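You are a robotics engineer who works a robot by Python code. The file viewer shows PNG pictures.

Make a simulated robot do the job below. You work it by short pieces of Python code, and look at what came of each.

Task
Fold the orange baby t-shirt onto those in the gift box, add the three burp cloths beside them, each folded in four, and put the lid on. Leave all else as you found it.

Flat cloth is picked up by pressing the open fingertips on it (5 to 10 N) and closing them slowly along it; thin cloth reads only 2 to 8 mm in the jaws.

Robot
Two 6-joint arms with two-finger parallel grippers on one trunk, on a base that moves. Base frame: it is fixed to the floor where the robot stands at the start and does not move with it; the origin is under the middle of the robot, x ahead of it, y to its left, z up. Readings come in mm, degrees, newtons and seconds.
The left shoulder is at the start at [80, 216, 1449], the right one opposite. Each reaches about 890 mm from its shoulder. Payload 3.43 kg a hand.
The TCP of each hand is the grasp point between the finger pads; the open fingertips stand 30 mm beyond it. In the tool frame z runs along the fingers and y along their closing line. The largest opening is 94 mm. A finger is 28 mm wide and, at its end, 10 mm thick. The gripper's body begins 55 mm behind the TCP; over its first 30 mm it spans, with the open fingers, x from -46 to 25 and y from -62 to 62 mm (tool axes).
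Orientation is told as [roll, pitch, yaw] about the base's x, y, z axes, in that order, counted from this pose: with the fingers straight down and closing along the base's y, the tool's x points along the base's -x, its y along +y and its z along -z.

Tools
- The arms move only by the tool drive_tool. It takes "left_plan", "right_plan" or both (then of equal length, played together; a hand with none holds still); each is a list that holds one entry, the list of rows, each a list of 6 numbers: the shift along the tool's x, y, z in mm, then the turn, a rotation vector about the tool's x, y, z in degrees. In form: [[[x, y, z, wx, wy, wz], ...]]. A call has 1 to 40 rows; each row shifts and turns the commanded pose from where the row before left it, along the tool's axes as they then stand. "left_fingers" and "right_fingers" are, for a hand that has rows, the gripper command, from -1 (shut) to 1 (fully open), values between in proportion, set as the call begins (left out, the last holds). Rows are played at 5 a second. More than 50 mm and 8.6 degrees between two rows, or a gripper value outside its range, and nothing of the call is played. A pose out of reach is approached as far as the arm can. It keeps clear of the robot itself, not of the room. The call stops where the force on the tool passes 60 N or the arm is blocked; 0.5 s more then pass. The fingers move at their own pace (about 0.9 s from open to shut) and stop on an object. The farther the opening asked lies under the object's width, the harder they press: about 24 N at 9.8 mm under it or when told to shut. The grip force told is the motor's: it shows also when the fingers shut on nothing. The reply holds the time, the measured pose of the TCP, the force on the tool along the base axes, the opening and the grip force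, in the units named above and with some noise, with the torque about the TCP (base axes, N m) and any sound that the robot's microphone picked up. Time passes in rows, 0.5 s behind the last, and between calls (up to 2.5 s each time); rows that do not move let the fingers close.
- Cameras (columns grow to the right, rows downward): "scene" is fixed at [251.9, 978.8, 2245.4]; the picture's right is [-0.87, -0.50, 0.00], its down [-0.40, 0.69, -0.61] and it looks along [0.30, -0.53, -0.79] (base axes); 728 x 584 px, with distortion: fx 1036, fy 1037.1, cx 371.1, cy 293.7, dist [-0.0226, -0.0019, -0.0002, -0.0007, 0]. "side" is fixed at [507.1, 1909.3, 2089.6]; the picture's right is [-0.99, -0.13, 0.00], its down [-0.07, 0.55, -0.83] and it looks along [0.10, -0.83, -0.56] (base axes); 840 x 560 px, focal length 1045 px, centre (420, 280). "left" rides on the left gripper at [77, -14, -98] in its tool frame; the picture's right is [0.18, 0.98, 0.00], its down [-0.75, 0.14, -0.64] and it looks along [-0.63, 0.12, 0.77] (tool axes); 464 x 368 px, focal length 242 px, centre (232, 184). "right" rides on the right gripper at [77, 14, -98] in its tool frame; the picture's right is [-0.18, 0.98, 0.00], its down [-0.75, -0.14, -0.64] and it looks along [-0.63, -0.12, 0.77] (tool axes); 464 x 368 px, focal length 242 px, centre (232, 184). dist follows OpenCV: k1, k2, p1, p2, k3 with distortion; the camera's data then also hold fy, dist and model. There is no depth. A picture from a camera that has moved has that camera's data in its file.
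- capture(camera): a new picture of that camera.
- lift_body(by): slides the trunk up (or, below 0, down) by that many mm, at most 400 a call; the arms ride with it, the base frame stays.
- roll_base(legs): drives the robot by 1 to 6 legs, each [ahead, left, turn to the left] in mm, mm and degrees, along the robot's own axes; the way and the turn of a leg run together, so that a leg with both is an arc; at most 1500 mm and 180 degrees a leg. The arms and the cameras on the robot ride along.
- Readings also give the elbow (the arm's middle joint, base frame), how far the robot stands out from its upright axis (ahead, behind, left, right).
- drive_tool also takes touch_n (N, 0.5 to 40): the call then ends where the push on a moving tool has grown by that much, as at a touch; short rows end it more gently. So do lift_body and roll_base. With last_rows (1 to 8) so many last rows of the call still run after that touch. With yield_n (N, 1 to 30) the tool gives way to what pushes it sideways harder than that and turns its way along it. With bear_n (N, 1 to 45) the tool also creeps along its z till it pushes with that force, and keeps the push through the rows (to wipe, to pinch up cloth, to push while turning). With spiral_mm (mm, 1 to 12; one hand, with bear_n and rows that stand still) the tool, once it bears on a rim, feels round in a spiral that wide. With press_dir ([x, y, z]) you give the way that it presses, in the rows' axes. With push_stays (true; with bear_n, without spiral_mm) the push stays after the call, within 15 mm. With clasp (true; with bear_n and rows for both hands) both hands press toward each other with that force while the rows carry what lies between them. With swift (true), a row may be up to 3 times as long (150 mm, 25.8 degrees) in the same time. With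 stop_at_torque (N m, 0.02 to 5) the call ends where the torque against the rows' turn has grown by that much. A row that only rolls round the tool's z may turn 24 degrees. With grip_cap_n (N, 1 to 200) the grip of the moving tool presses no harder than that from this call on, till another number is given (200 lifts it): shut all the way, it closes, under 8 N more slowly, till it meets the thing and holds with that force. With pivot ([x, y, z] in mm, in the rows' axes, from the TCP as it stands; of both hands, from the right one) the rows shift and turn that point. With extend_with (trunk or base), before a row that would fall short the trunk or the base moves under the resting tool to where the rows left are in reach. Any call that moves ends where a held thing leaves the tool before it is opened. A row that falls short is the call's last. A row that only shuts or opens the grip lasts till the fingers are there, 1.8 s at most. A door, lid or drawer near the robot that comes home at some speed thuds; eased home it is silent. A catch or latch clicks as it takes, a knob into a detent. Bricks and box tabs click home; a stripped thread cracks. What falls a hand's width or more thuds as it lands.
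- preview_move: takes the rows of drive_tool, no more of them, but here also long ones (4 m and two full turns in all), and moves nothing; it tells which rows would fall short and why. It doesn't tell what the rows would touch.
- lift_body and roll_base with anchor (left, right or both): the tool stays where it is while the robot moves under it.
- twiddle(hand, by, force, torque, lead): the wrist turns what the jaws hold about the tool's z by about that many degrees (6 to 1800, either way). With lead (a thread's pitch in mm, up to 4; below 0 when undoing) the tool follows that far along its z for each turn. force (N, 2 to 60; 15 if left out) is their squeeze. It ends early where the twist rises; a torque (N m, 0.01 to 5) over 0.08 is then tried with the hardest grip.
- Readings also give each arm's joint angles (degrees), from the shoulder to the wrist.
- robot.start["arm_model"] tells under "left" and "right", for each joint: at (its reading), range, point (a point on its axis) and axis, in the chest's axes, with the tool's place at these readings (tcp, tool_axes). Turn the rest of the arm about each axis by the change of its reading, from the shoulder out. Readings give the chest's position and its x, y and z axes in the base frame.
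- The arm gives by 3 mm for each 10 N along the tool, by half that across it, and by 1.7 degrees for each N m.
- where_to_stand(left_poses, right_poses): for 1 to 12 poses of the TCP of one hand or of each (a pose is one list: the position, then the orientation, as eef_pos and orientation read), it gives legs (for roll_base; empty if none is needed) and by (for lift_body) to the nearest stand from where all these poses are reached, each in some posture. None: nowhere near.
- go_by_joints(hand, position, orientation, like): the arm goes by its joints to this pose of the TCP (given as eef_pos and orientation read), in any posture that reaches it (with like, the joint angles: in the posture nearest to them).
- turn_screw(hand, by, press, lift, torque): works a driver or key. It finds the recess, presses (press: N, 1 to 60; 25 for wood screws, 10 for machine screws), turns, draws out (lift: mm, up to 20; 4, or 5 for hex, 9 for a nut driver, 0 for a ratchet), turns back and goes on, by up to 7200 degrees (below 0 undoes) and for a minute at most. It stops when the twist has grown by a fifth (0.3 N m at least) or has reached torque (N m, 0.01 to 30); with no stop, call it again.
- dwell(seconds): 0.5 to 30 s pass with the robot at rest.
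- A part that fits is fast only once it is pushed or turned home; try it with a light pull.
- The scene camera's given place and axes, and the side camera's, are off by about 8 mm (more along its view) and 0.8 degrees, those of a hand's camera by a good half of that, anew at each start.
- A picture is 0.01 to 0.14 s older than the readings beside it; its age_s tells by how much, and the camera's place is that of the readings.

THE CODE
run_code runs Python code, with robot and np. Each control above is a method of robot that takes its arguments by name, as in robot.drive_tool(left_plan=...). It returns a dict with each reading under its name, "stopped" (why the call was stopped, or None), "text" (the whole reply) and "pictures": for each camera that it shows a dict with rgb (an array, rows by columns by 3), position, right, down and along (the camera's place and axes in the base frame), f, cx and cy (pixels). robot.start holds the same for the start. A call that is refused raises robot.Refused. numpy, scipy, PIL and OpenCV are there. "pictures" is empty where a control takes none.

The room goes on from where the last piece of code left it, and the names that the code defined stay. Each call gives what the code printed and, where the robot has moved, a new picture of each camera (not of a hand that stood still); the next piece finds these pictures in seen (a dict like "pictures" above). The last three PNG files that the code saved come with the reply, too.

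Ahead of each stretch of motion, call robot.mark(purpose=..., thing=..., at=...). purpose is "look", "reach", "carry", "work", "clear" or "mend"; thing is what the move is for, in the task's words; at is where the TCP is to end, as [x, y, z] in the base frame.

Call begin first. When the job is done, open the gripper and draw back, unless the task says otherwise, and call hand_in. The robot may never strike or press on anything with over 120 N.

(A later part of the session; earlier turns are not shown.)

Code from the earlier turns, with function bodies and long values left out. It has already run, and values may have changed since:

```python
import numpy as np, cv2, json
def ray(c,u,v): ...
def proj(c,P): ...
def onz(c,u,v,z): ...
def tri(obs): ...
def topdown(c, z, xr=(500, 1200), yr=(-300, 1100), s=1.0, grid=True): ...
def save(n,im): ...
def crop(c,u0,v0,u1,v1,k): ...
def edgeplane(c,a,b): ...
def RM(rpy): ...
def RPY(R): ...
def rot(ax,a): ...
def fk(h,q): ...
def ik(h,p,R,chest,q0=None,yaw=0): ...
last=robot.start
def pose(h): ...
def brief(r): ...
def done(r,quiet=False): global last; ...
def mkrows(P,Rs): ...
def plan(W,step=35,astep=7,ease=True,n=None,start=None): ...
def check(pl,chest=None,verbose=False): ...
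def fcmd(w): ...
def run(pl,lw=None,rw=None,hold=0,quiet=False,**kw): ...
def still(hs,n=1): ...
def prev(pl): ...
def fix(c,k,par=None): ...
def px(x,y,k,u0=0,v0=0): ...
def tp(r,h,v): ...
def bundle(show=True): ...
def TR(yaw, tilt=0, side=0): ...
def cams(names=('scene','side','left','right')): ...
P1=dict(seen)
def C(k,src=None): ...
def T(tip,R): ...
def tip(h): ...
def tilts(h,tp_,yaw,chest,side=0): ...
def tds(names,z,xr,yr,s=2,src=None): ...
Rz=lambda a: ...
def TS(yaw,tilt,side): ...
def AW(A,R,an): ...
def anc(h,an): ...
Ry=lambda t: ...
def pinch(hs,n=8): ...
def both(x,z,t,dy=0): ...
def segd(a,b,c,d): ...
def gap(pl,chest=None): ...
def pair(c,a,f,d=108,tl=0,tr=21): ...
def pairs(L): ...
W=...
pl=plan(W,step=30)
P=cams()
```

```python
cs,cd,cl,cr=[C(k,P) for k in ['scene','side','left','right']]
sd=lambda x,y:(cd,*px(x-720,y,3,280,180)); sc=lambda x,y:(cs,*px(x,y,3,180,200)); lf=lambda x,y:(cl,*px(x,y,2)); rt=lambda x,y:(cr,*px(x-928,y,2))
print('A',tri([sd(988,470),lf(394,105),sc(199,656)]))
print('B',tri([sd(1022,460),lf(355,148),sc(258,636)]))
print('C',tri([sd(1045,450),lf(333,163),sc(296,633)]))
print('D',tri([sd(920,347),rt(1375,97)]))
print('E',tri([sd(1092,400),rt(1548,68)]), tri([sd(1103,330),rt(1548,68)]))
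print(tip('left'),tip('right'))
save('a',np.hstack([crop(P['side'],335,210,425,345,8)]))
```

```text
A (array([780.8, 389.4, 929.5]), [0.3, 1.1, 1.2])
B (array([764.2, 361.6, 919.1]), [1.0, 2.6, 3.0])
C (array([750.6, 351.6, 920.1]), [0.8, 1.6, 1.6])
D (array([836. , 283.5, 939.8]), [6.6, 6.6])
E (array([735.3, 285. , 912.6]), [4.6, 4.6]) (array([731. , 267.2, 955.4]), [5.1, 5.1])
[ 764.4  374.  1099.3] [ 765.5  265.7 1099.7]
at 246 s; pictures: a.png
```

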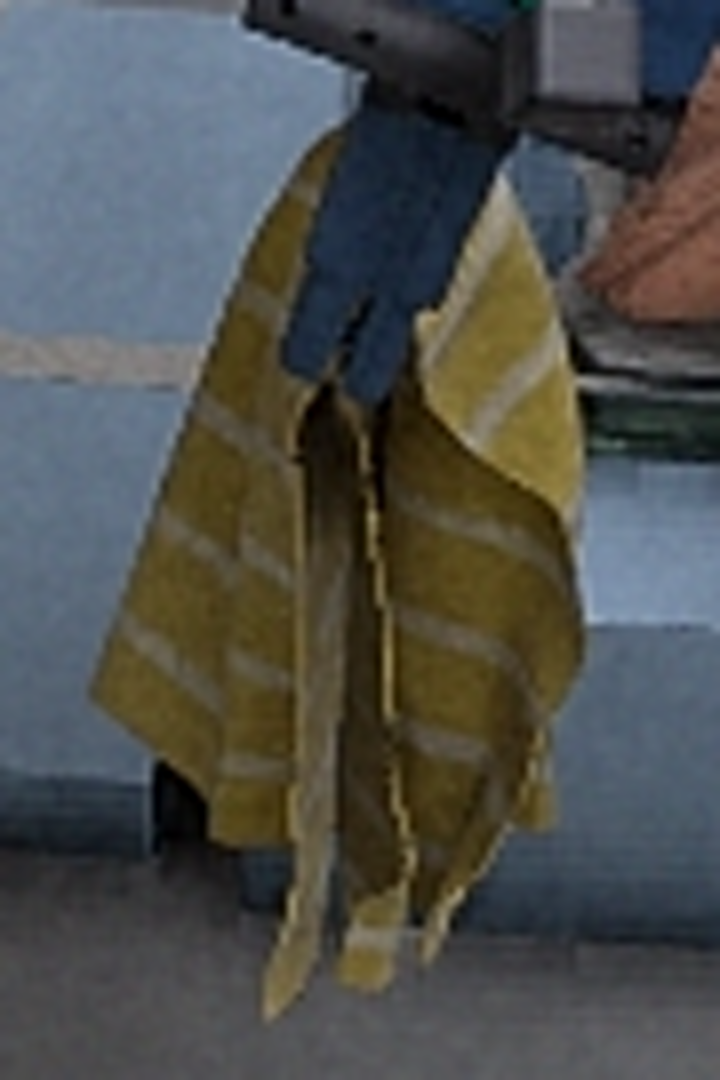

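```python
def sp(p): 
    u,v=proj(cd,np.array([p],float))[0]; return round((u-335+.5)*8),round((v-210+.5)*8)
for p in [(765,265,915),(765,374,915),(765,320,915),(765,265,1099),(765,340,1099),(800,265,925),(820,300,940)]: print(p,sp(p))
# rays of the right camera's two lower crease ends
for nm,o in [('far',rt(1375,97)),('near',rt(1548,68)),('mid',rt(1452,150))]:
    for z in (905,915,925,935): 
        p=onz(o[0],o[1],o[2],z); print(nm,p.round(),sp(p))
for z in (915,925,935,950):
    p=onz(cd,*px(92,695,8,335,210),z); print('flare',p.round(),proj(cr,p[None])[0].round(),proj(cl,p[None])[0].round(),proj(cs,p[None])[0].round())
save('a',np.hstack([crop(P['right'],180,20,340,220,5),crop(P['left'],120,40,280,240,5)]))
```

```text
(765, 265, 915) (424, 760)
(765, 374, 915) (355, 1029)
(765, 320, 915) (390, 893)
(765, 265, 1099) (415, 109)
(765, 340, 1099) (365, 279)
(800, 265, 925) (281, 716)
(820, 300, 940) (173, 742)
far [844. 298. 905.] (80, 849)
far [840. 294. 915.] (100, 806)
far [835. 289. 925.] (120, 763)
far [831. 285. 935.] (140, 720)
near [741. 289. 905.] (511, 858)
near [740. 284. 915.] (517, 815)
near [739. 280. 925.] (522, 771)
near [738. 276. 935.] (528, 727)
mid [798. 334. 905.] (244, 952)
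mid [795. 329. 915.] (259, 905)
mid [792. 323. 925.] (273, 857)
mid [790. 317. 935.] (288, 810)
flare [850. 248. 915.] [205.   5.] [229. 151.] [261. 336.]
flare [847. 262. 925.] [208.  23.] [231. 147.] [257. 340.]
flare [844. 276. 935.] [211.  41.] [233. 143.] [253. 344.]
flare [840. 298. 950.] [215.  66.] [237. 135.] [247. 349.]
at 246 s; pictures: a.png
```

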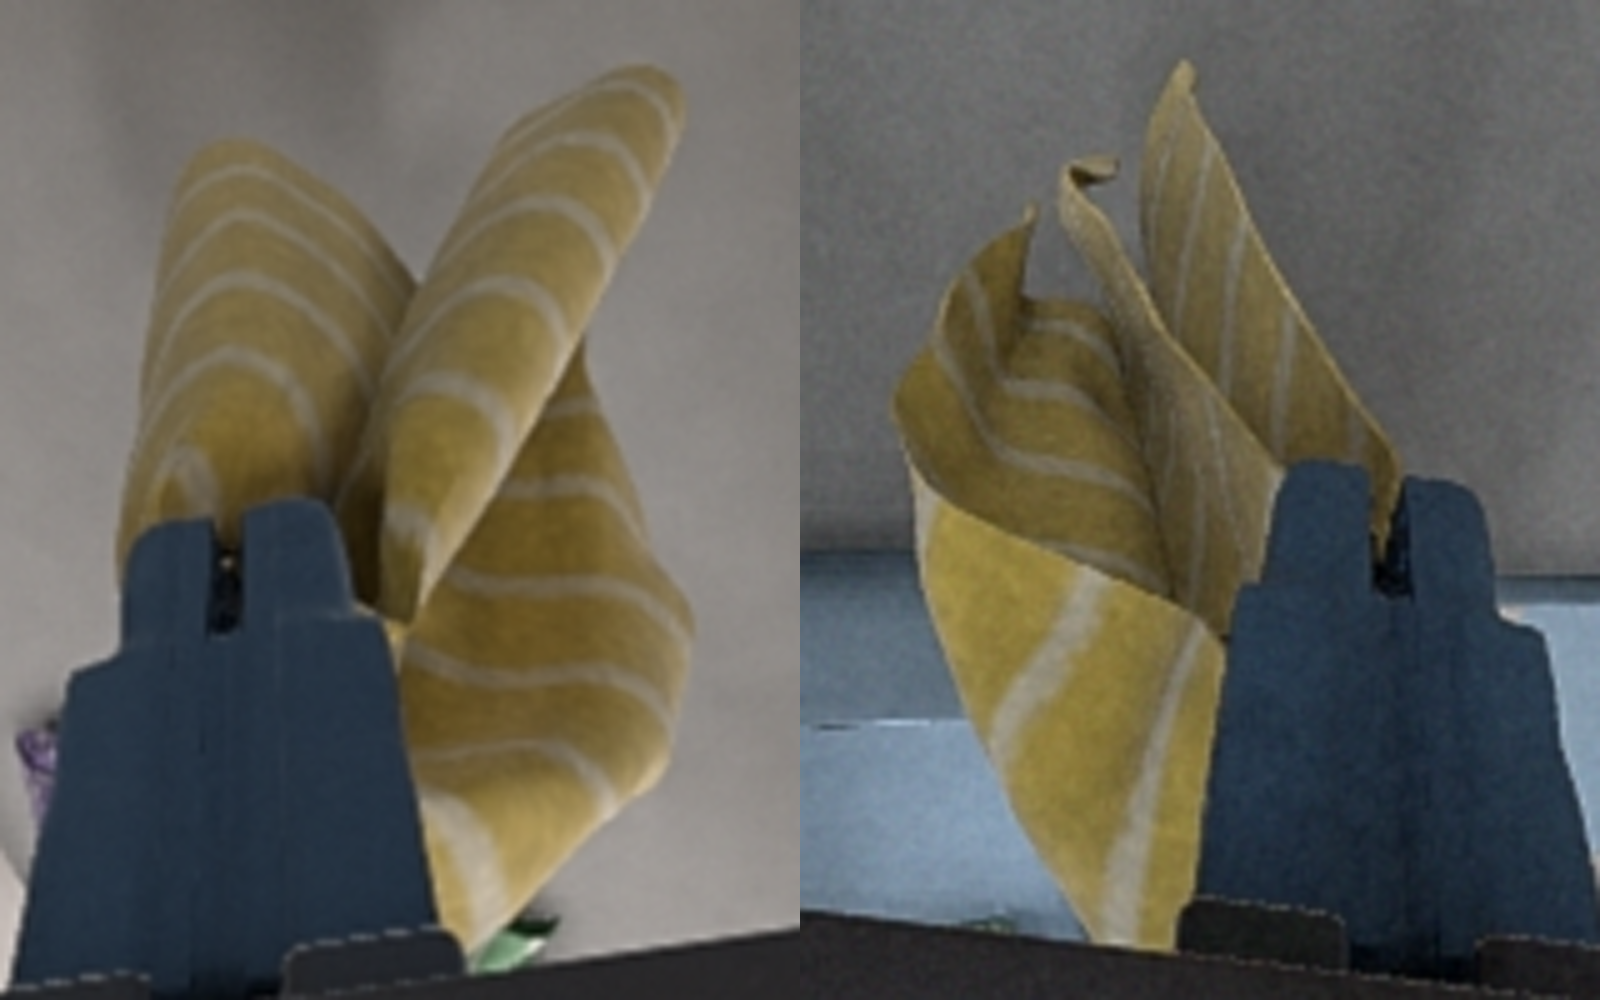

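```python
robot.mark(purpose='carry',thing='yellow burp cloth',at=[755,58,1128])
r=done(robot.roll_base(legs=[[0,-262,0]]))
print(tip('left'),tip('right'),last['robot x, y, heading'])
P=cams()
save('b',np.hstack([crop(P['left'],0,0,464,300,2),crop(P['right'],0,0,464,300,2)]))
```

```text
t 248.0 stopped None chest [ 276.1  185.2 1499.3]
  left [ 755.   108.6 1127.2] [ 20.    0.2 -89.9] F [ 0.  -0.5 -2.1] w 2.8 g 9.4 q [ -42.   20.    0.  104.  -14. -109.  -54.]
  right [ 757.1   -5.6 1126.5] [-20.4 -11.4  94.2] F [-1.7 -1.9 -1.2] w 2.1 g 24.1 q [   4.    4.    0.  125.   14. -110.  -88.]
[ 765.3  108.7 1099. ] [ 767.1    0.7 1098.9] [275.2, 188.0, 0.3]
at 248 s; pictures: scene, right, left, side, b.png
```

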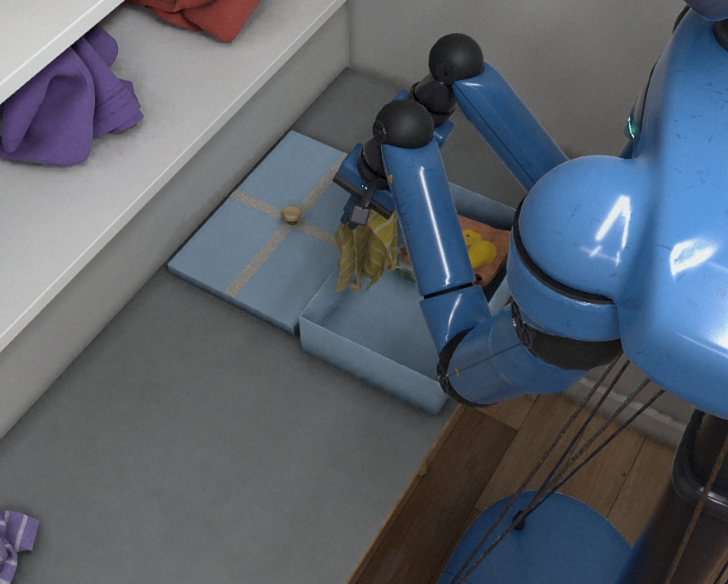

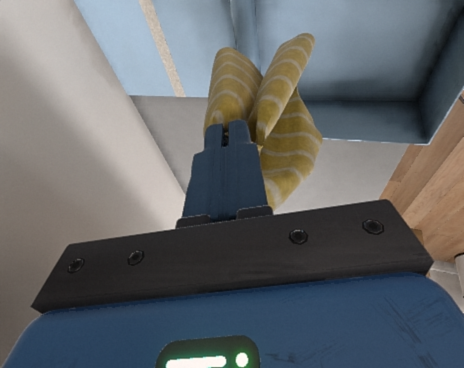

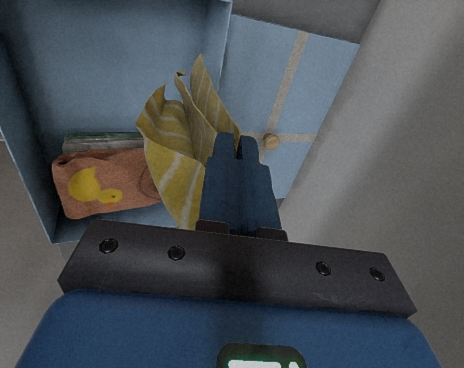

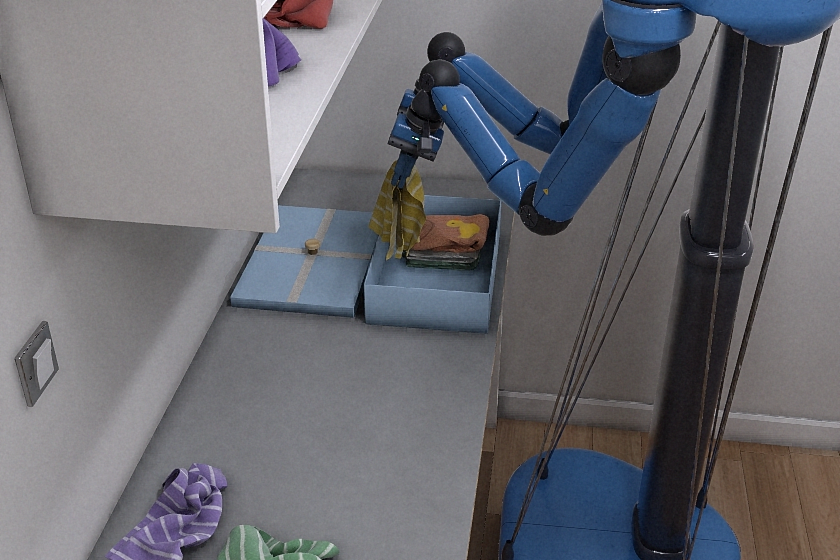

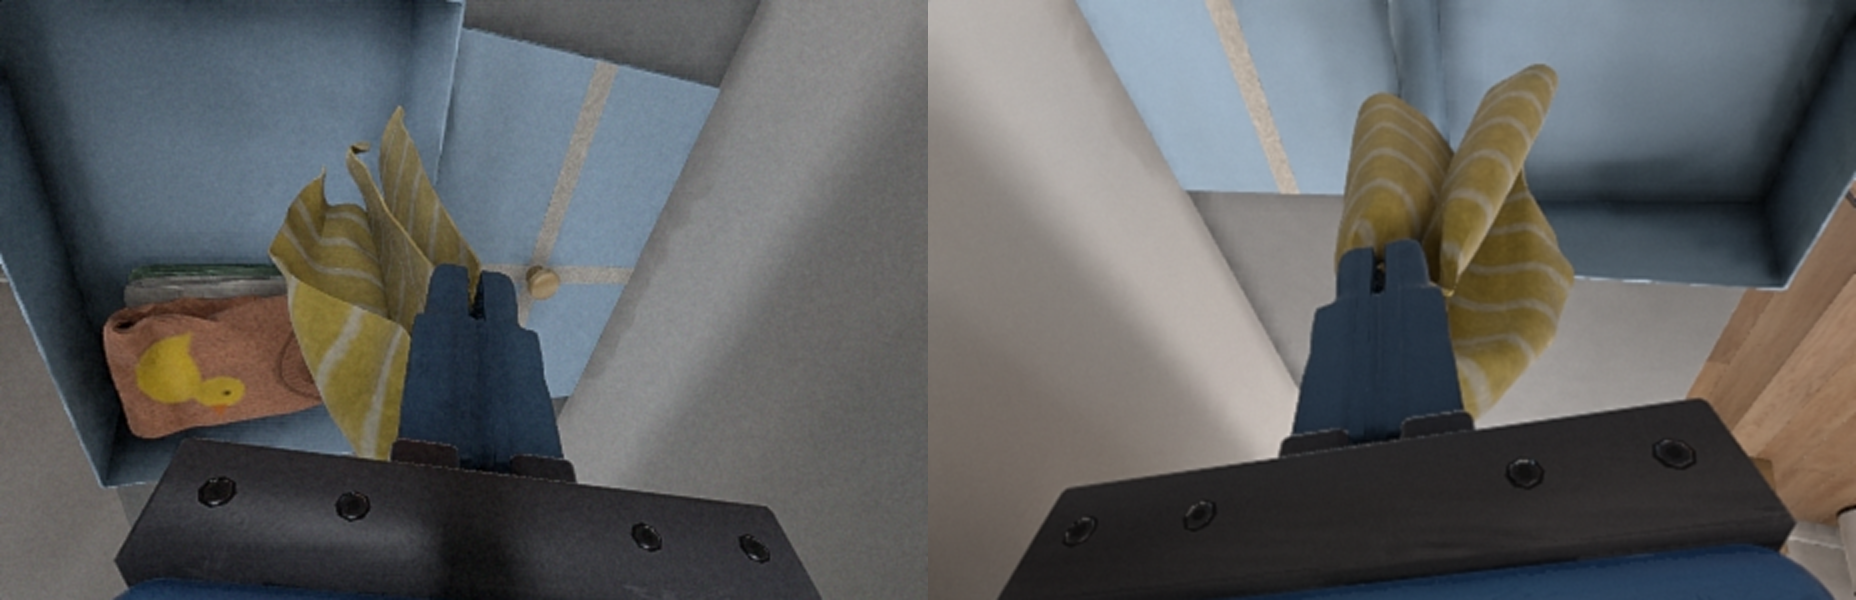

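```python
yc=56
W=pairs([((738,yc,1072),90,20,108,0,12),((740,yc,1038),90,20,108,0,12),((782,yc,1016),90,20,108,0,12),((814,yc,997),90,20,108,0,12)])
pl=plan(W,step=22); check(pl); gap(pl)
robot.mark(purpose='carry',thing='yellow burp cloth',at=[804,56,1025])
r=run(pl)
P=cams()
save('b',np.hstack([crop(P['left'],0,0,464,300,2),crop(P['right'],0,0,464,300,2)]))
save('a',np.hstack([crop(P['scene'],260,160,500,420,3),crop(P['side'],300,120,540,380,3)]))
```

```text
left rows 9 max err 0.0 at 7 lowest elbow [ 441.6  318.3 1155.5] q min [ -44.   13.    0.   84.  -14. -109.  -55.] max [-38.  20.   0. 107. -12. -89. -51.]
right rows 9 max err 0.0 at 1 lowest elbow [ 366.1  -30.7 1135.3] q min [   3.   -4.    0.  105.   13. -110.  -92.] max [  3.   5.   0. 128.  14. -90. -88.]
gap fore-fore 156 fore-hand 154 hand-hand 128
t 250.4 stopped None chest [ 276.3  188.8 1499.3]
  left [ 804.   112.8 1024.9] [ 20.    0.  -89.9] F [1.5 0.1 0.6] w 2.8 g 9.9 q [-38.  20.   0.  84. -12. -89. -54.]
  right [ 804.1   -1.9 1024.9] [-20.3 -11.2  94.2] F [-1.9 -1.3 -1.9] w 2.1 g 23.9 q [  3.   5.   0. 105.  13. -90. -93.]
   left joints allow a turn about the tool's z of: [110.0, -220.0] | right joints allow a turn about the tool's z of: [260.0, -80.0]
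at 251 s; pictures: scene, right, left, side, b.png, a.png
```

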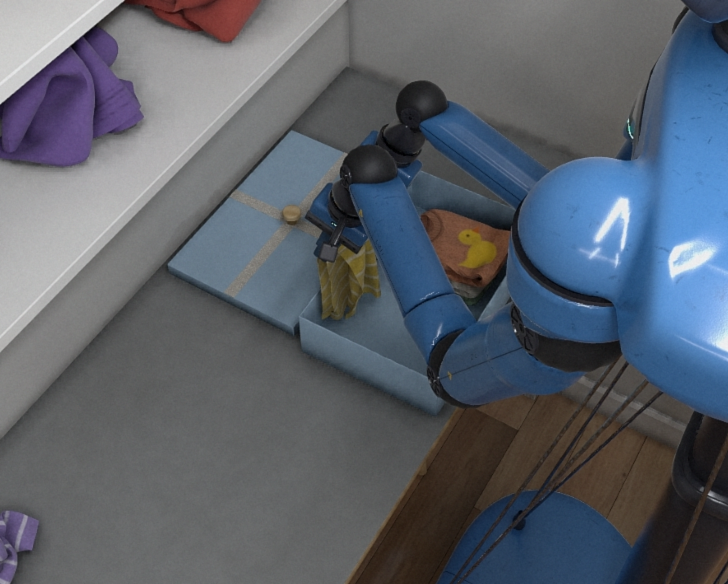

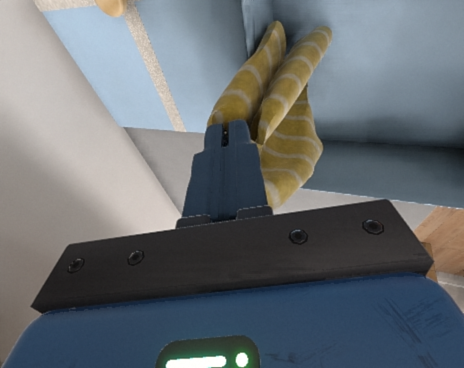

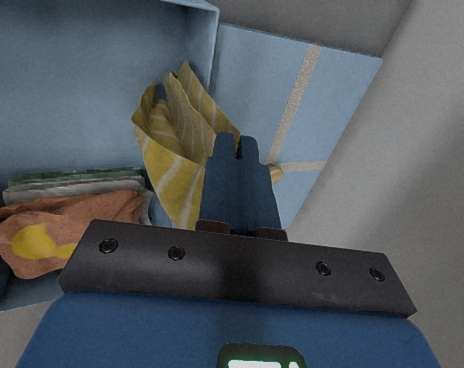

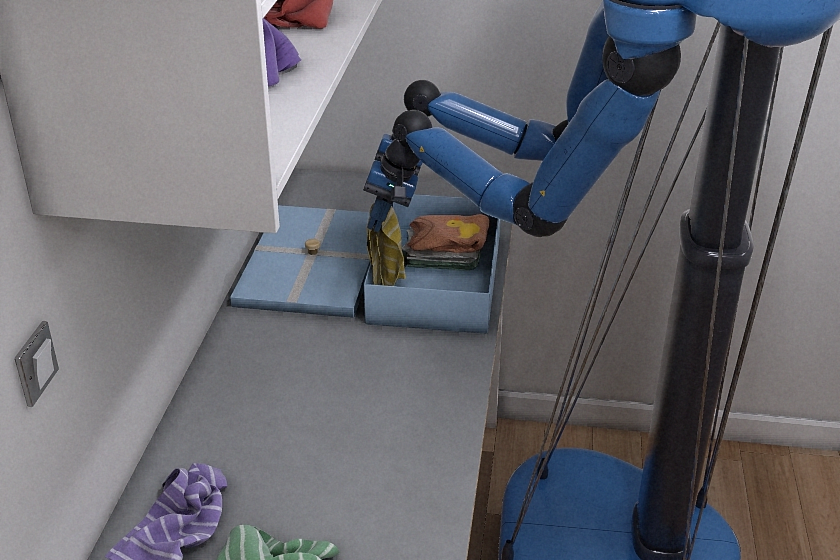

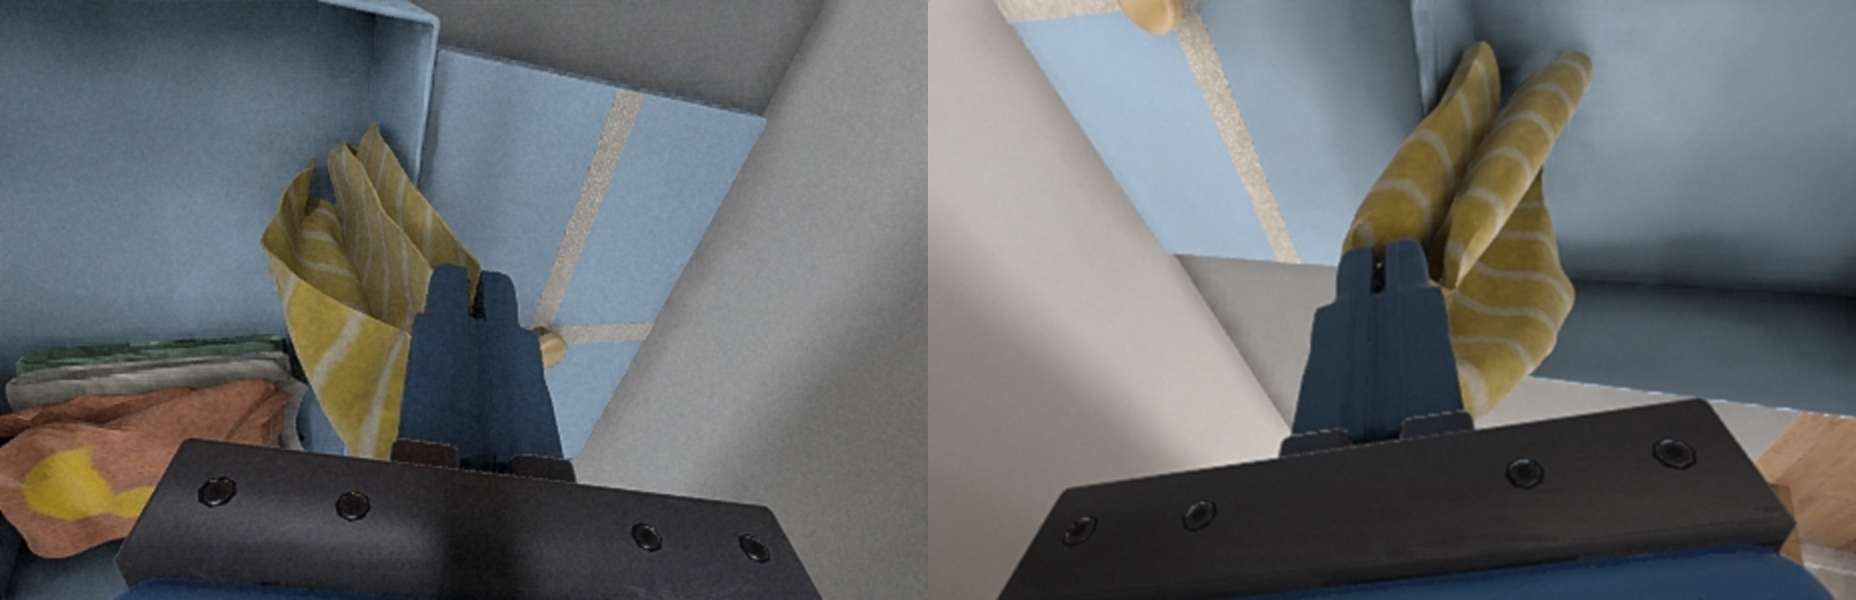

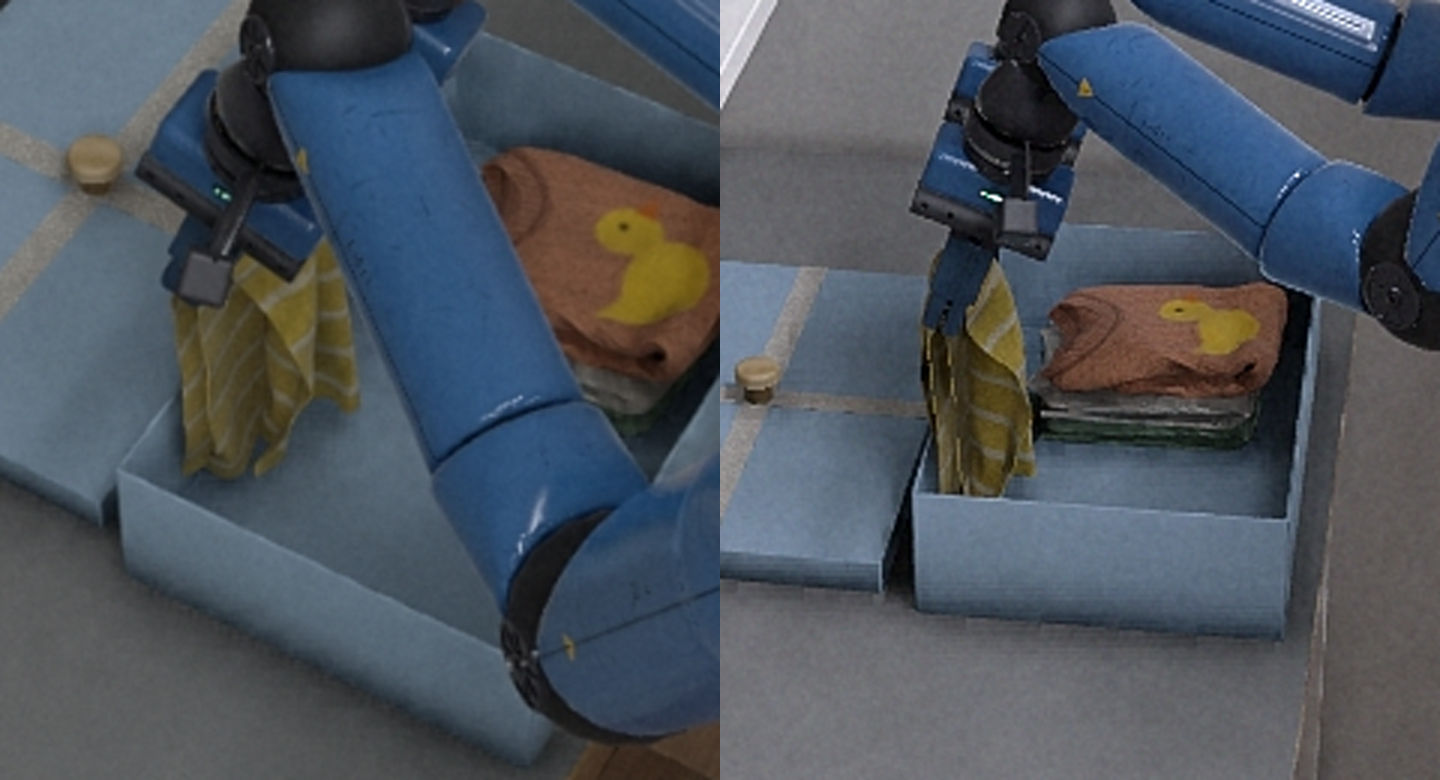

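```python
cs,cd,cl,cr=[C(k,P) for k in ['scene','side','left','right']]
sd=lambda x,y:(cd,*px(x-720,y,3,300,120)); sc=lambda x,y:(cs,*px(x,y,3,260,160)); lf=lambda x,y:(cl,*px(x,y,2)); rt=lambda x,y:(cr,*px(x-928,y,2))
print('E',tri([sd(1033,475),rt(1585,55),sc(355,408)]))
print('A',tri([lf(376,124),sc(186,475)]),'B',tri([lf(342,142),sc(232,477)]),'C',tri([lf(315,158),sc(258,476)]))
W=pairs([((803,yc,984),90,20,108,0,12),((765,yc,968),90,19,108,0,12),((715,yc,938),90,16,108,0,12),((670,yc,893),90,11,108,0,12),((637,yc,850),90,6,108,0,12),((622,yc,826),90,3,108,0,12)])
pl=plan(W,step=22); check(pl); gap(pl)
```

```text
E (array([768.1,  18.2, 812.4]), [1.6, 2.2, 0.9])
A (array([820.6, 117.5, 827.7]), [0.4, 0.4]) B (array([801.6, 103.3, 821.6]), [1.8, 1.8]) C (array([788.2,  94. , 820.9]), [0.2, 0.2])
left rows 14 max err 0.0 at 3 lowest elbow [ 406.2  347.1 1143.4] q min [-49.   6.   0.  74. -12. -89. -54.] max [-38.  21.   0.  90.  -2. -80. -40.]
right rows 14 max err 0.0 at 2 lowest elbow [ 352.2  -26.3 1135.2] q min [  3. -15.   0.  96.  12. -90. -97.] max [  5.   5.   0. 110.  13. -80. -93.]
gap fore-fore 156 fore-hand 154 hand-hand 128
at 251 s; pictures: none, as the robot has not moved
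```

```python
W=pairs([((800,yc,988),90,20,108,0,12),((760,yc,982),90,19,108,0,12),((708,yc,962),90,16,108,0,12),((662,yc,925),90,11,108,0,12),((630,yc,880),90,6,108,0,12),((615,yc,846),90,3,108,0,11),((614,yc,826),90,2,108,0,10)])
pl=plan(W,step=22); check(pl); gap(pl)
robot.mark(purpose='carry',thing='yellow burp cloth',at=[613,56,856])
r=run(pl)
P=cams()
save('b',np.hstack([crop(P['left'],0,0,464,300,2),crop(P['right'],0,0,464,300,2)]))
save('a',np.hstack([crop(P['scene'],260,160,500,420,3),crop(P['side'],300,120,540,380,3)]))
```

```text
left rows 15 max err 0.0 at 3 lowest elbow [ 399.1  352.8 1141.6] q min [-50.   5.   0.  75. -13. -93. -54.] max [-38.  21.   0.  95.  -2. -80. -40.]
right rows 15 max err 0.0 at 2 lowest elbow [ 364.   -27.  1135.2] q min [  3. -17.   0.  97.  10. -90. -96.] max [  5.   5.   0. 115.  13. -80. -93.]
gap fore-fore 148 fore-hand 147 hand-hand 125
t 253.9 stopped None chest [ 276.5  188.6 1499.4]
  left [613.3 109.6 856.6] [  1.9   0.1 -90. ] F [-0.8  0.4  0.7] w 2.8 g 10.3 q [-50.   7.   0.  75.  -2. -81. -40.]
  right [613.3  -3.3 855. ] [-2.2 -9.9 90.5] F [-1.8 -0.3  0.9] w 2.1 g 24.0 q [  3. -15.   0.  97.  10. -80. -95.]
   left joints allow a turn about the tool's z of: [130.0, -210.0] | right joints allow a turn about the tool's z of: [260.0, -70.0]
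at 254 s; pictures: scene, right, left, side, b.png, a.png
```

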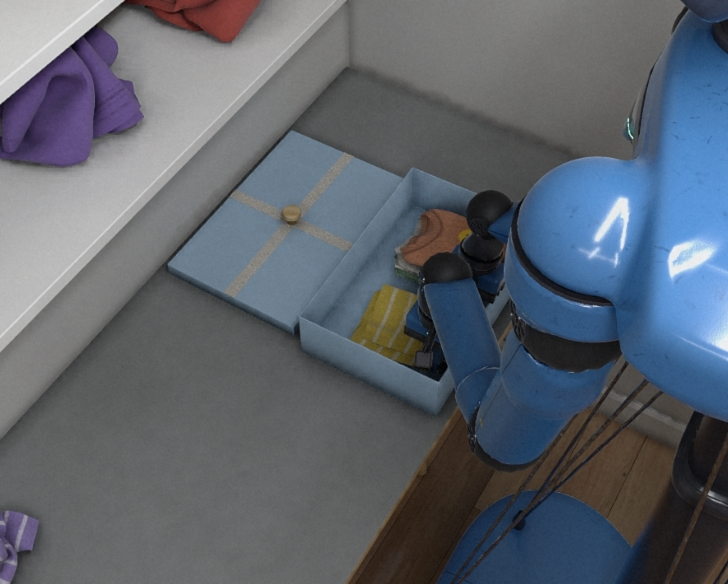

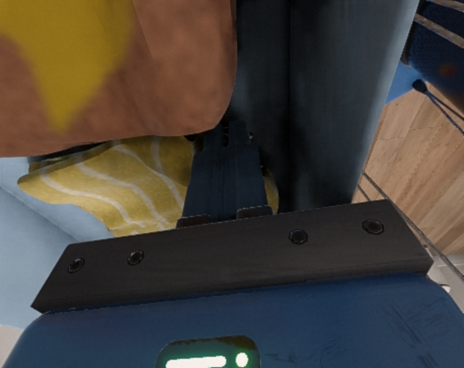

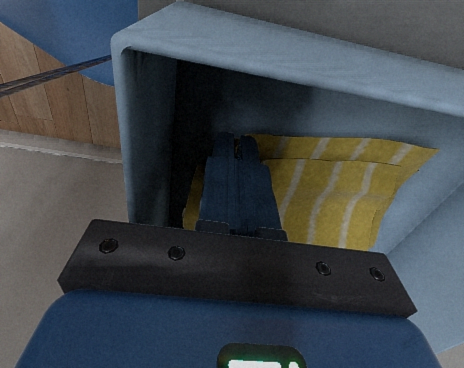

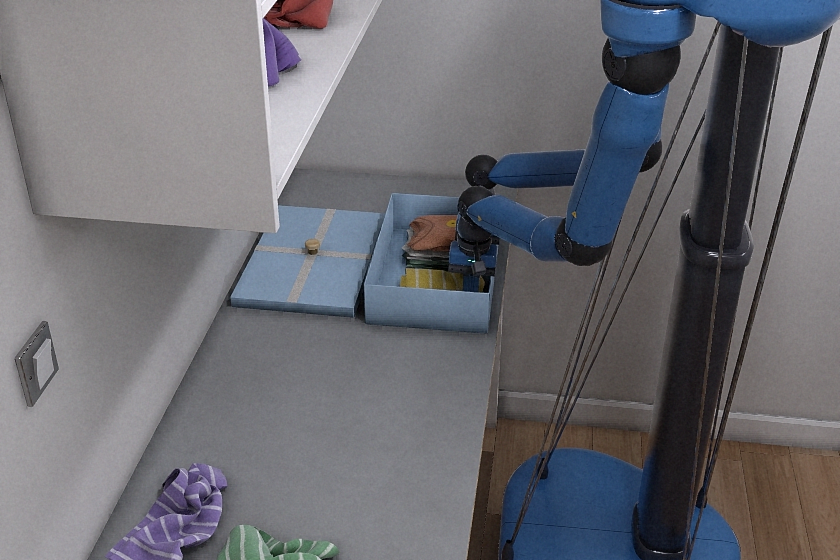

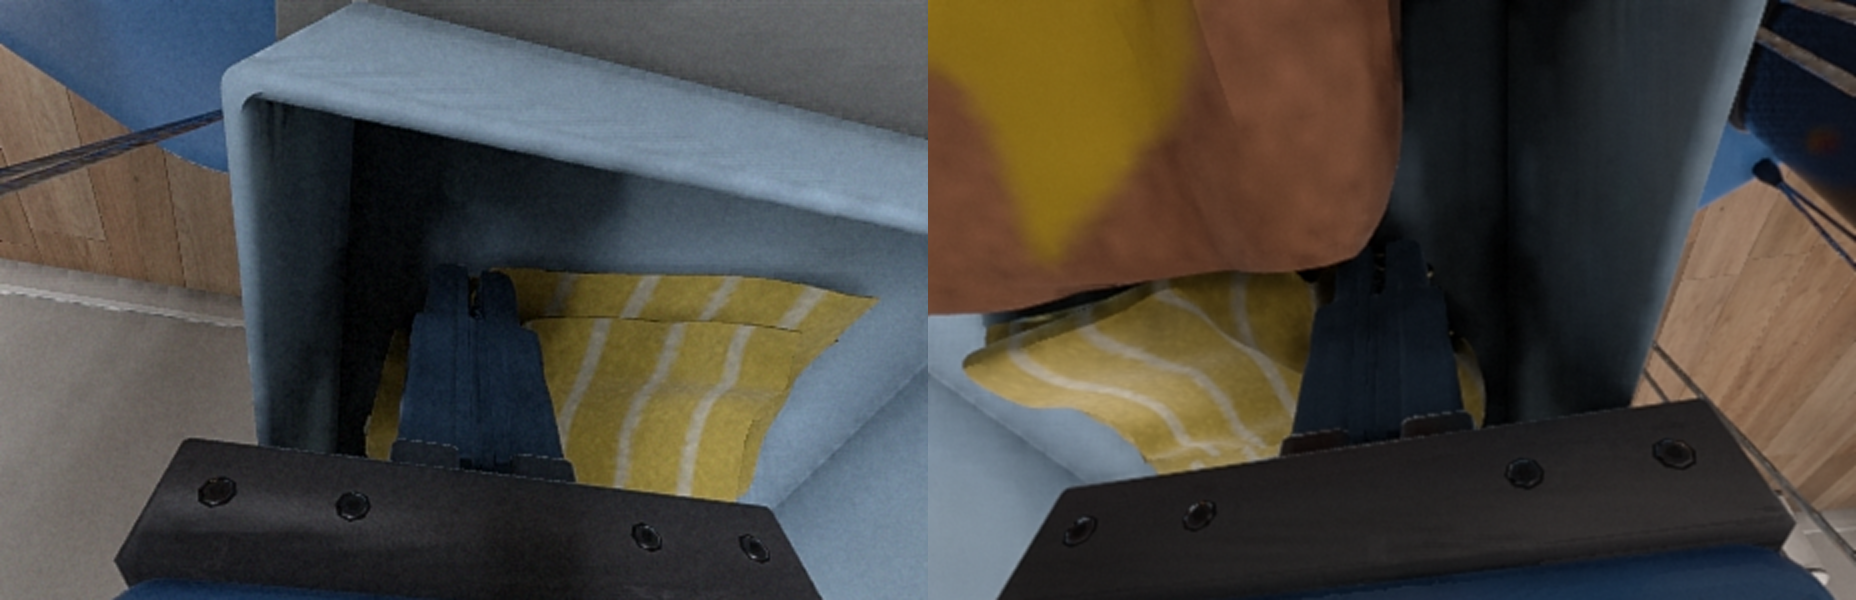

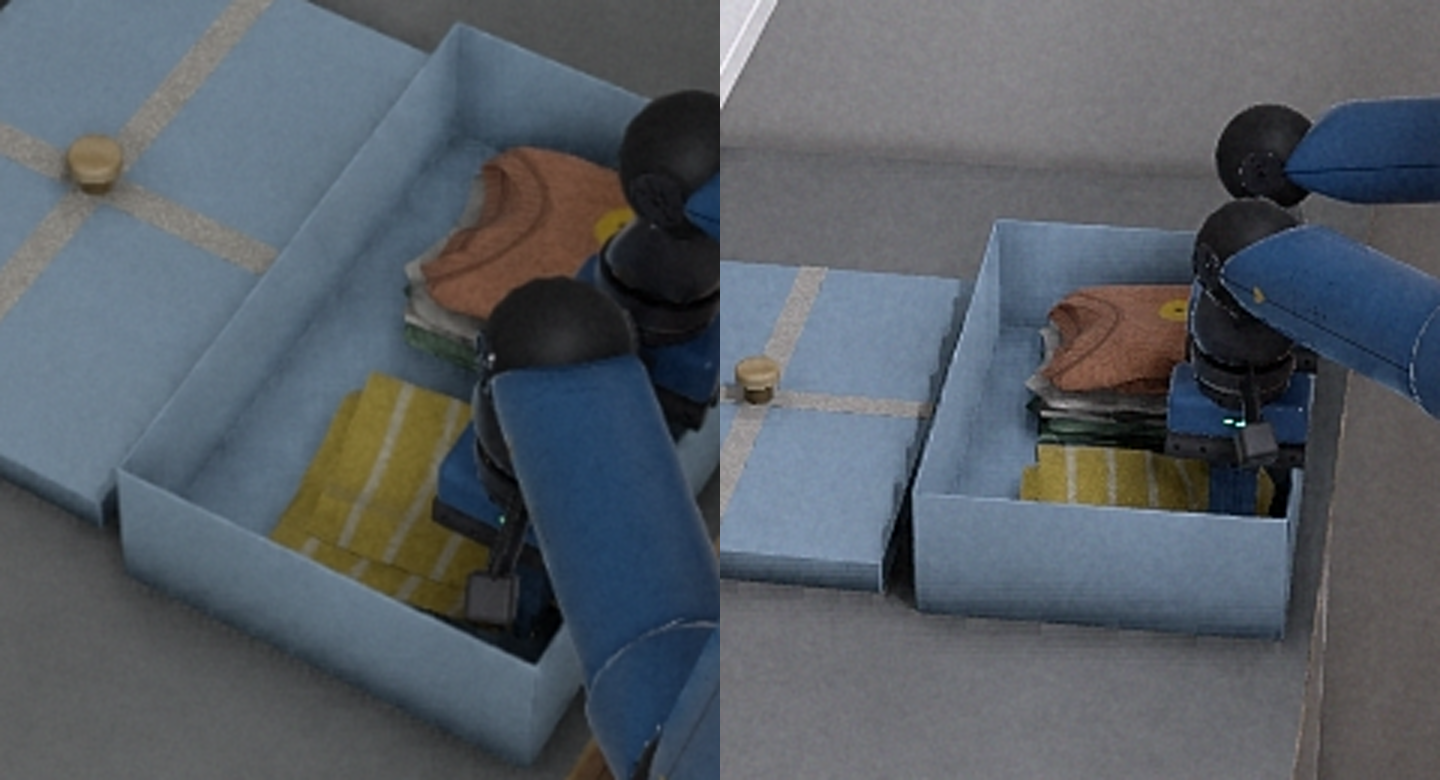

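```python
robot.mark(purpose='clear',thing='yellow burp cloth',at=[640,100,1010])
W=pairs([((611,yc,826),90,2,108,0,10),((609,yc,829),90,2,108,0,10)])
r=run(plan(W,n=3,ease=False),lw=24,rw=24,quiet=True)
W={'left':[T((610,110,870),TR(-90,2)),T((622,135,930),TR(-88,3)),T((680,280,985),TR(-70,8))],
   'right':[pair((610,yc,870),90,2,108,0,10)[1],pair((622,yc,930),90,3,108,0,8)[1],T((660,-10,985),TR(90,8))]}
pl=plan(W,step=40); check(pl); gap(pl)
r=run(pl)
P=cams()
save('b',np.hstack([crop(P['left'],0,0,464,300,2),crop(P['right'],0,0,464,300,2)]))
save('a',np.hstack([crop(P['scene'],260,160,500,420,3),crop(P['side'],300,120,540,380,3)]))
```

```text
left rows 9 max err 0.0 at 9 lowest elbow [ 363.1  401.1 1135.3] q min [ -50.   -4.    0.   77.   -3. -105.  -48.] max [-23.   6.   0. 116.  -1. -81. -40.]
right rows 9 max err 0.0 at 7 lowest elbow [ 318.5  -29.  1137.1] q min [  -3.  -17.    0.   98.   -1. -104.  -94.] max [  3. -12.   0. 123.  10. -81. -87.]
gap fore-fore 148 fore-hand 147 hand-hand 124
t 257.1 stopped None chest [ 276.1  188.9 1499.3]
  left [ 676.5  280.2 1015.4] [  7.6  -2.8 -70.3] F [ 0.  -0.6  0.8] w 23.8 g 0.1 q [ -23.   -4.    0.  116.   -3. -104.  -48.]
  right [ 656.2  -11.2 1013.5] [-7.6 -0.1 89.9] F [-1.4 -0.9 -0.2] w 24.1 g 0.1 q [  -3.  -12.    0.  123.   -0. -104.  -87.]
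   left joints allow a turn about the tool's z of: [120.0, -220.0] | right joints allow a turn about the tool's z of: [250.0, -80.0]
at 257 s; pictures: scene, right, left, side, b.png, a.png
```

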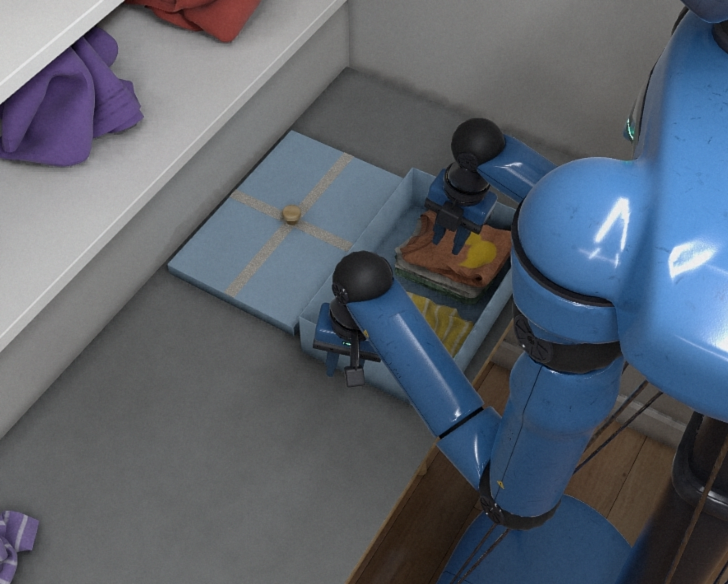

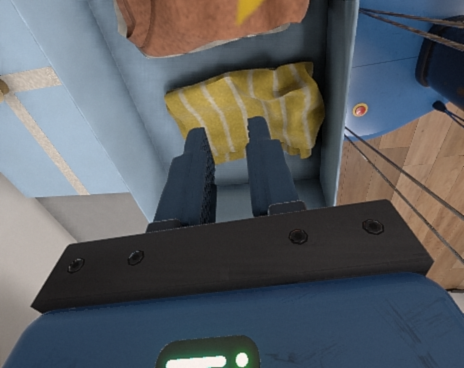

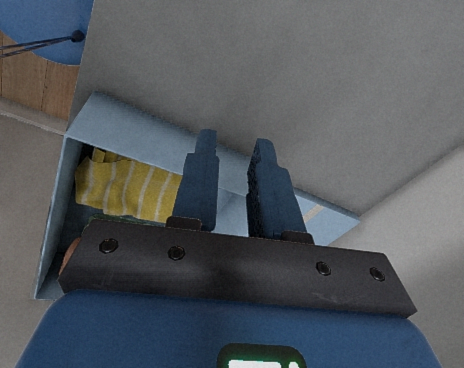

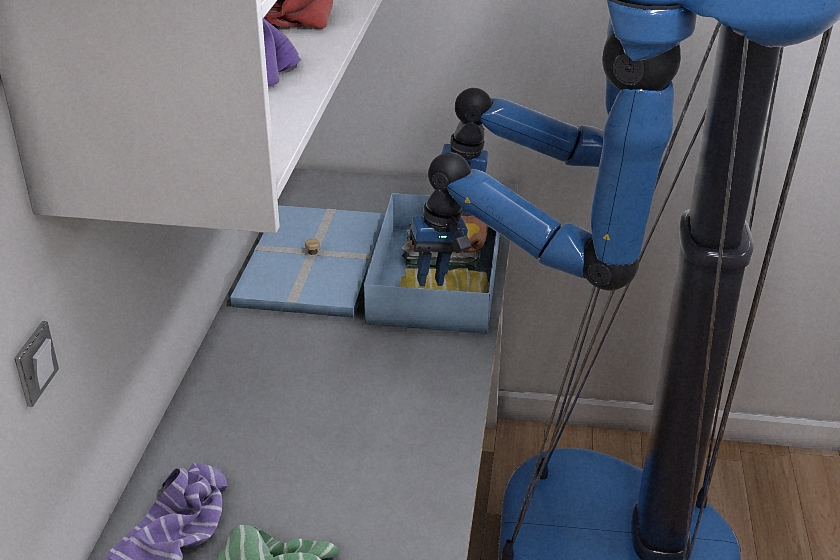

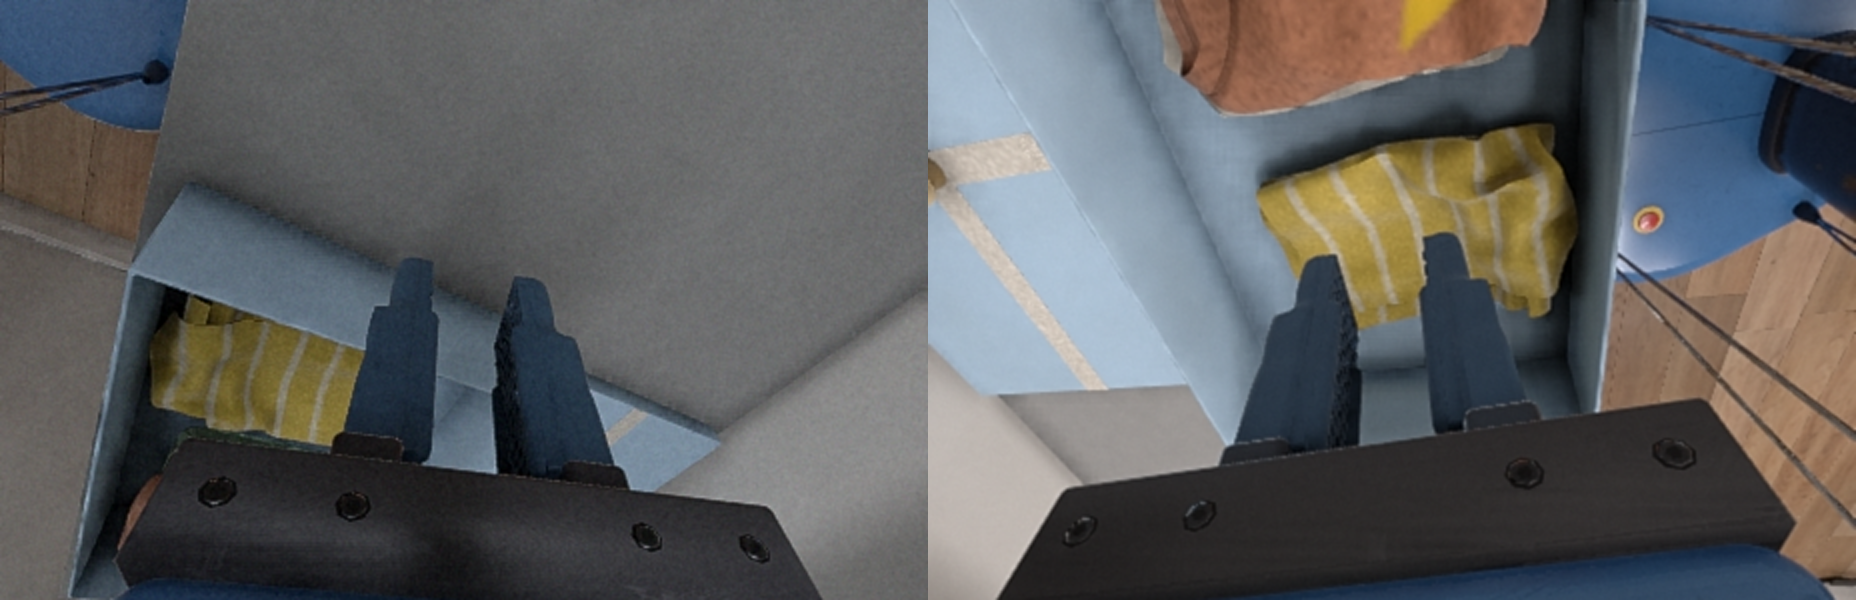

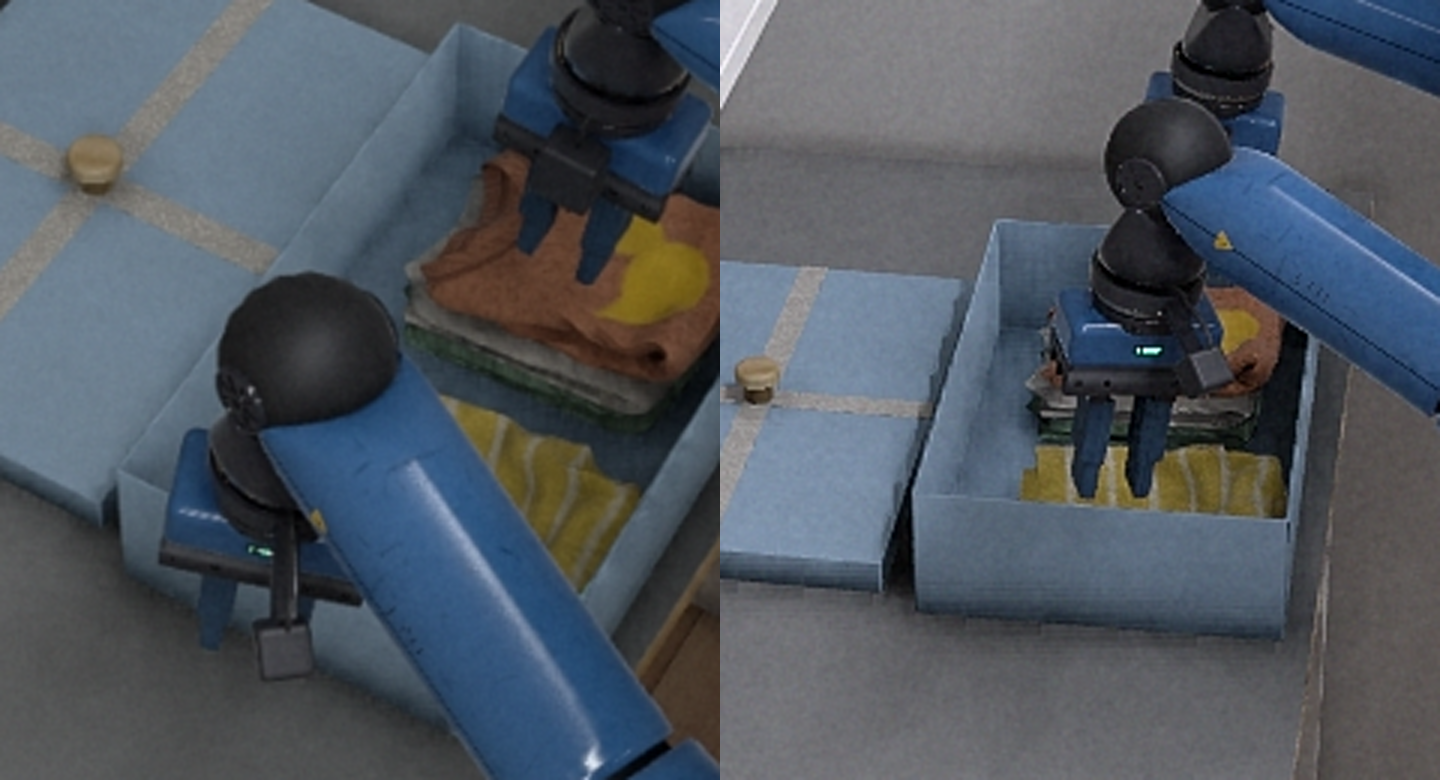

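```python
PYdone=P
for n in ['PY','P1','PG']:
    D=globals()[n]; print(n,{k:np.round(v['position']) for k,v in D.items()})
ims=[crop(globals()[n]['left'],0,0,464,368,1.5) for n in ['PY','P1','PG']]
save('a',np.hstack(ims))
save('b',crop(P['side'],80,440,380,560,5))
```

```text
PY {'scene': array([ 252.,  979., 2245.]), 'side': array([ 507., 1909., 2090.]), 'left': array([ 578.,  752., 1077.]), 'right': array([ 596.,  301., 1083.])}
P1 {'scene': array([ 252.,  979., 2245.]), 'right': array([ 638.,  353., 1083.]), 'left': array([ 657.,  798., 1032.]), 'side': array([ 507., 1909., 2090.])}
PG {'scene': array([ 252.,  979., 2245.]), 'side': array([ 507., 1909., 2090.]), 'left': array([ 682.,  785., 1089.]), 'right': array([ 596.,  436., 1002.])}
at 257 s; pictures: b.png
```

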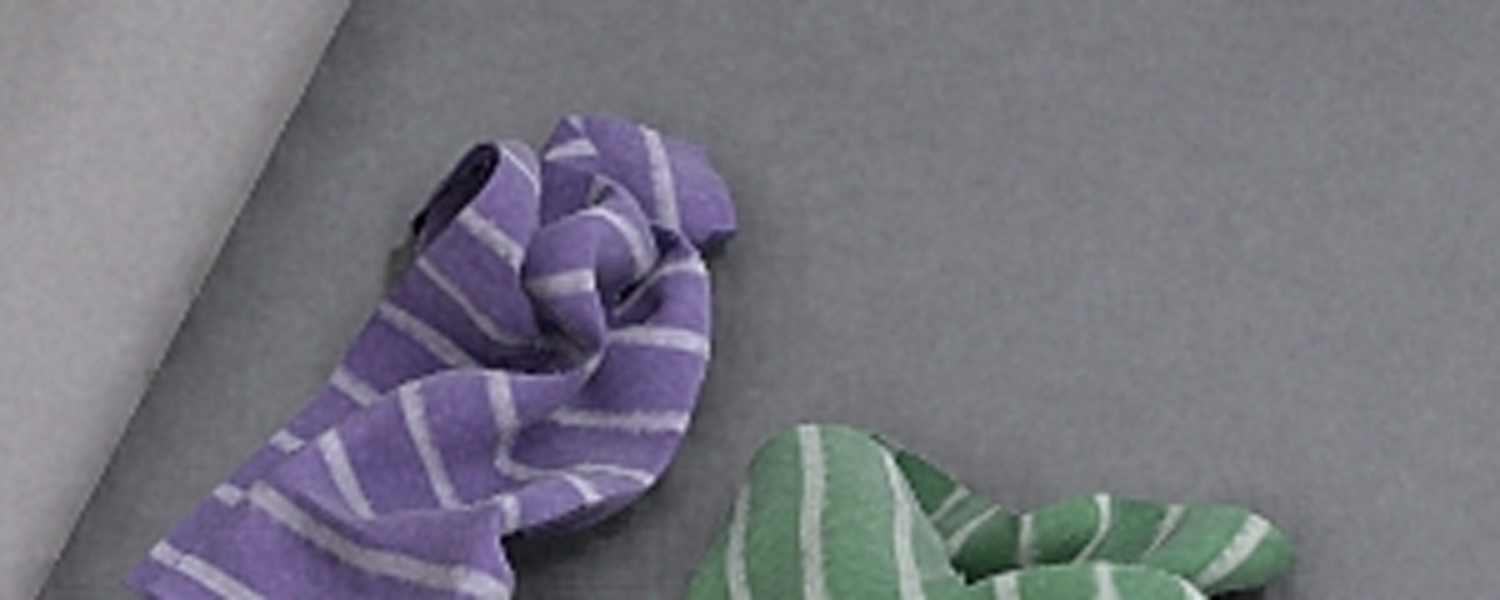

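```python
print([i.shape for i in ims])
save('a',np.hstack([crop(globals()[n]['left'],0,0,464,368,2)[:736,:928] for n in ['PY','PG']]))
save('c',crop(P1['left'],0,0,464,368,2))
```

```text
[(552, 696, 3), (552, 696, 3), (552, 696, 3)]
at 257 s; pictures: a.png, c.png
```

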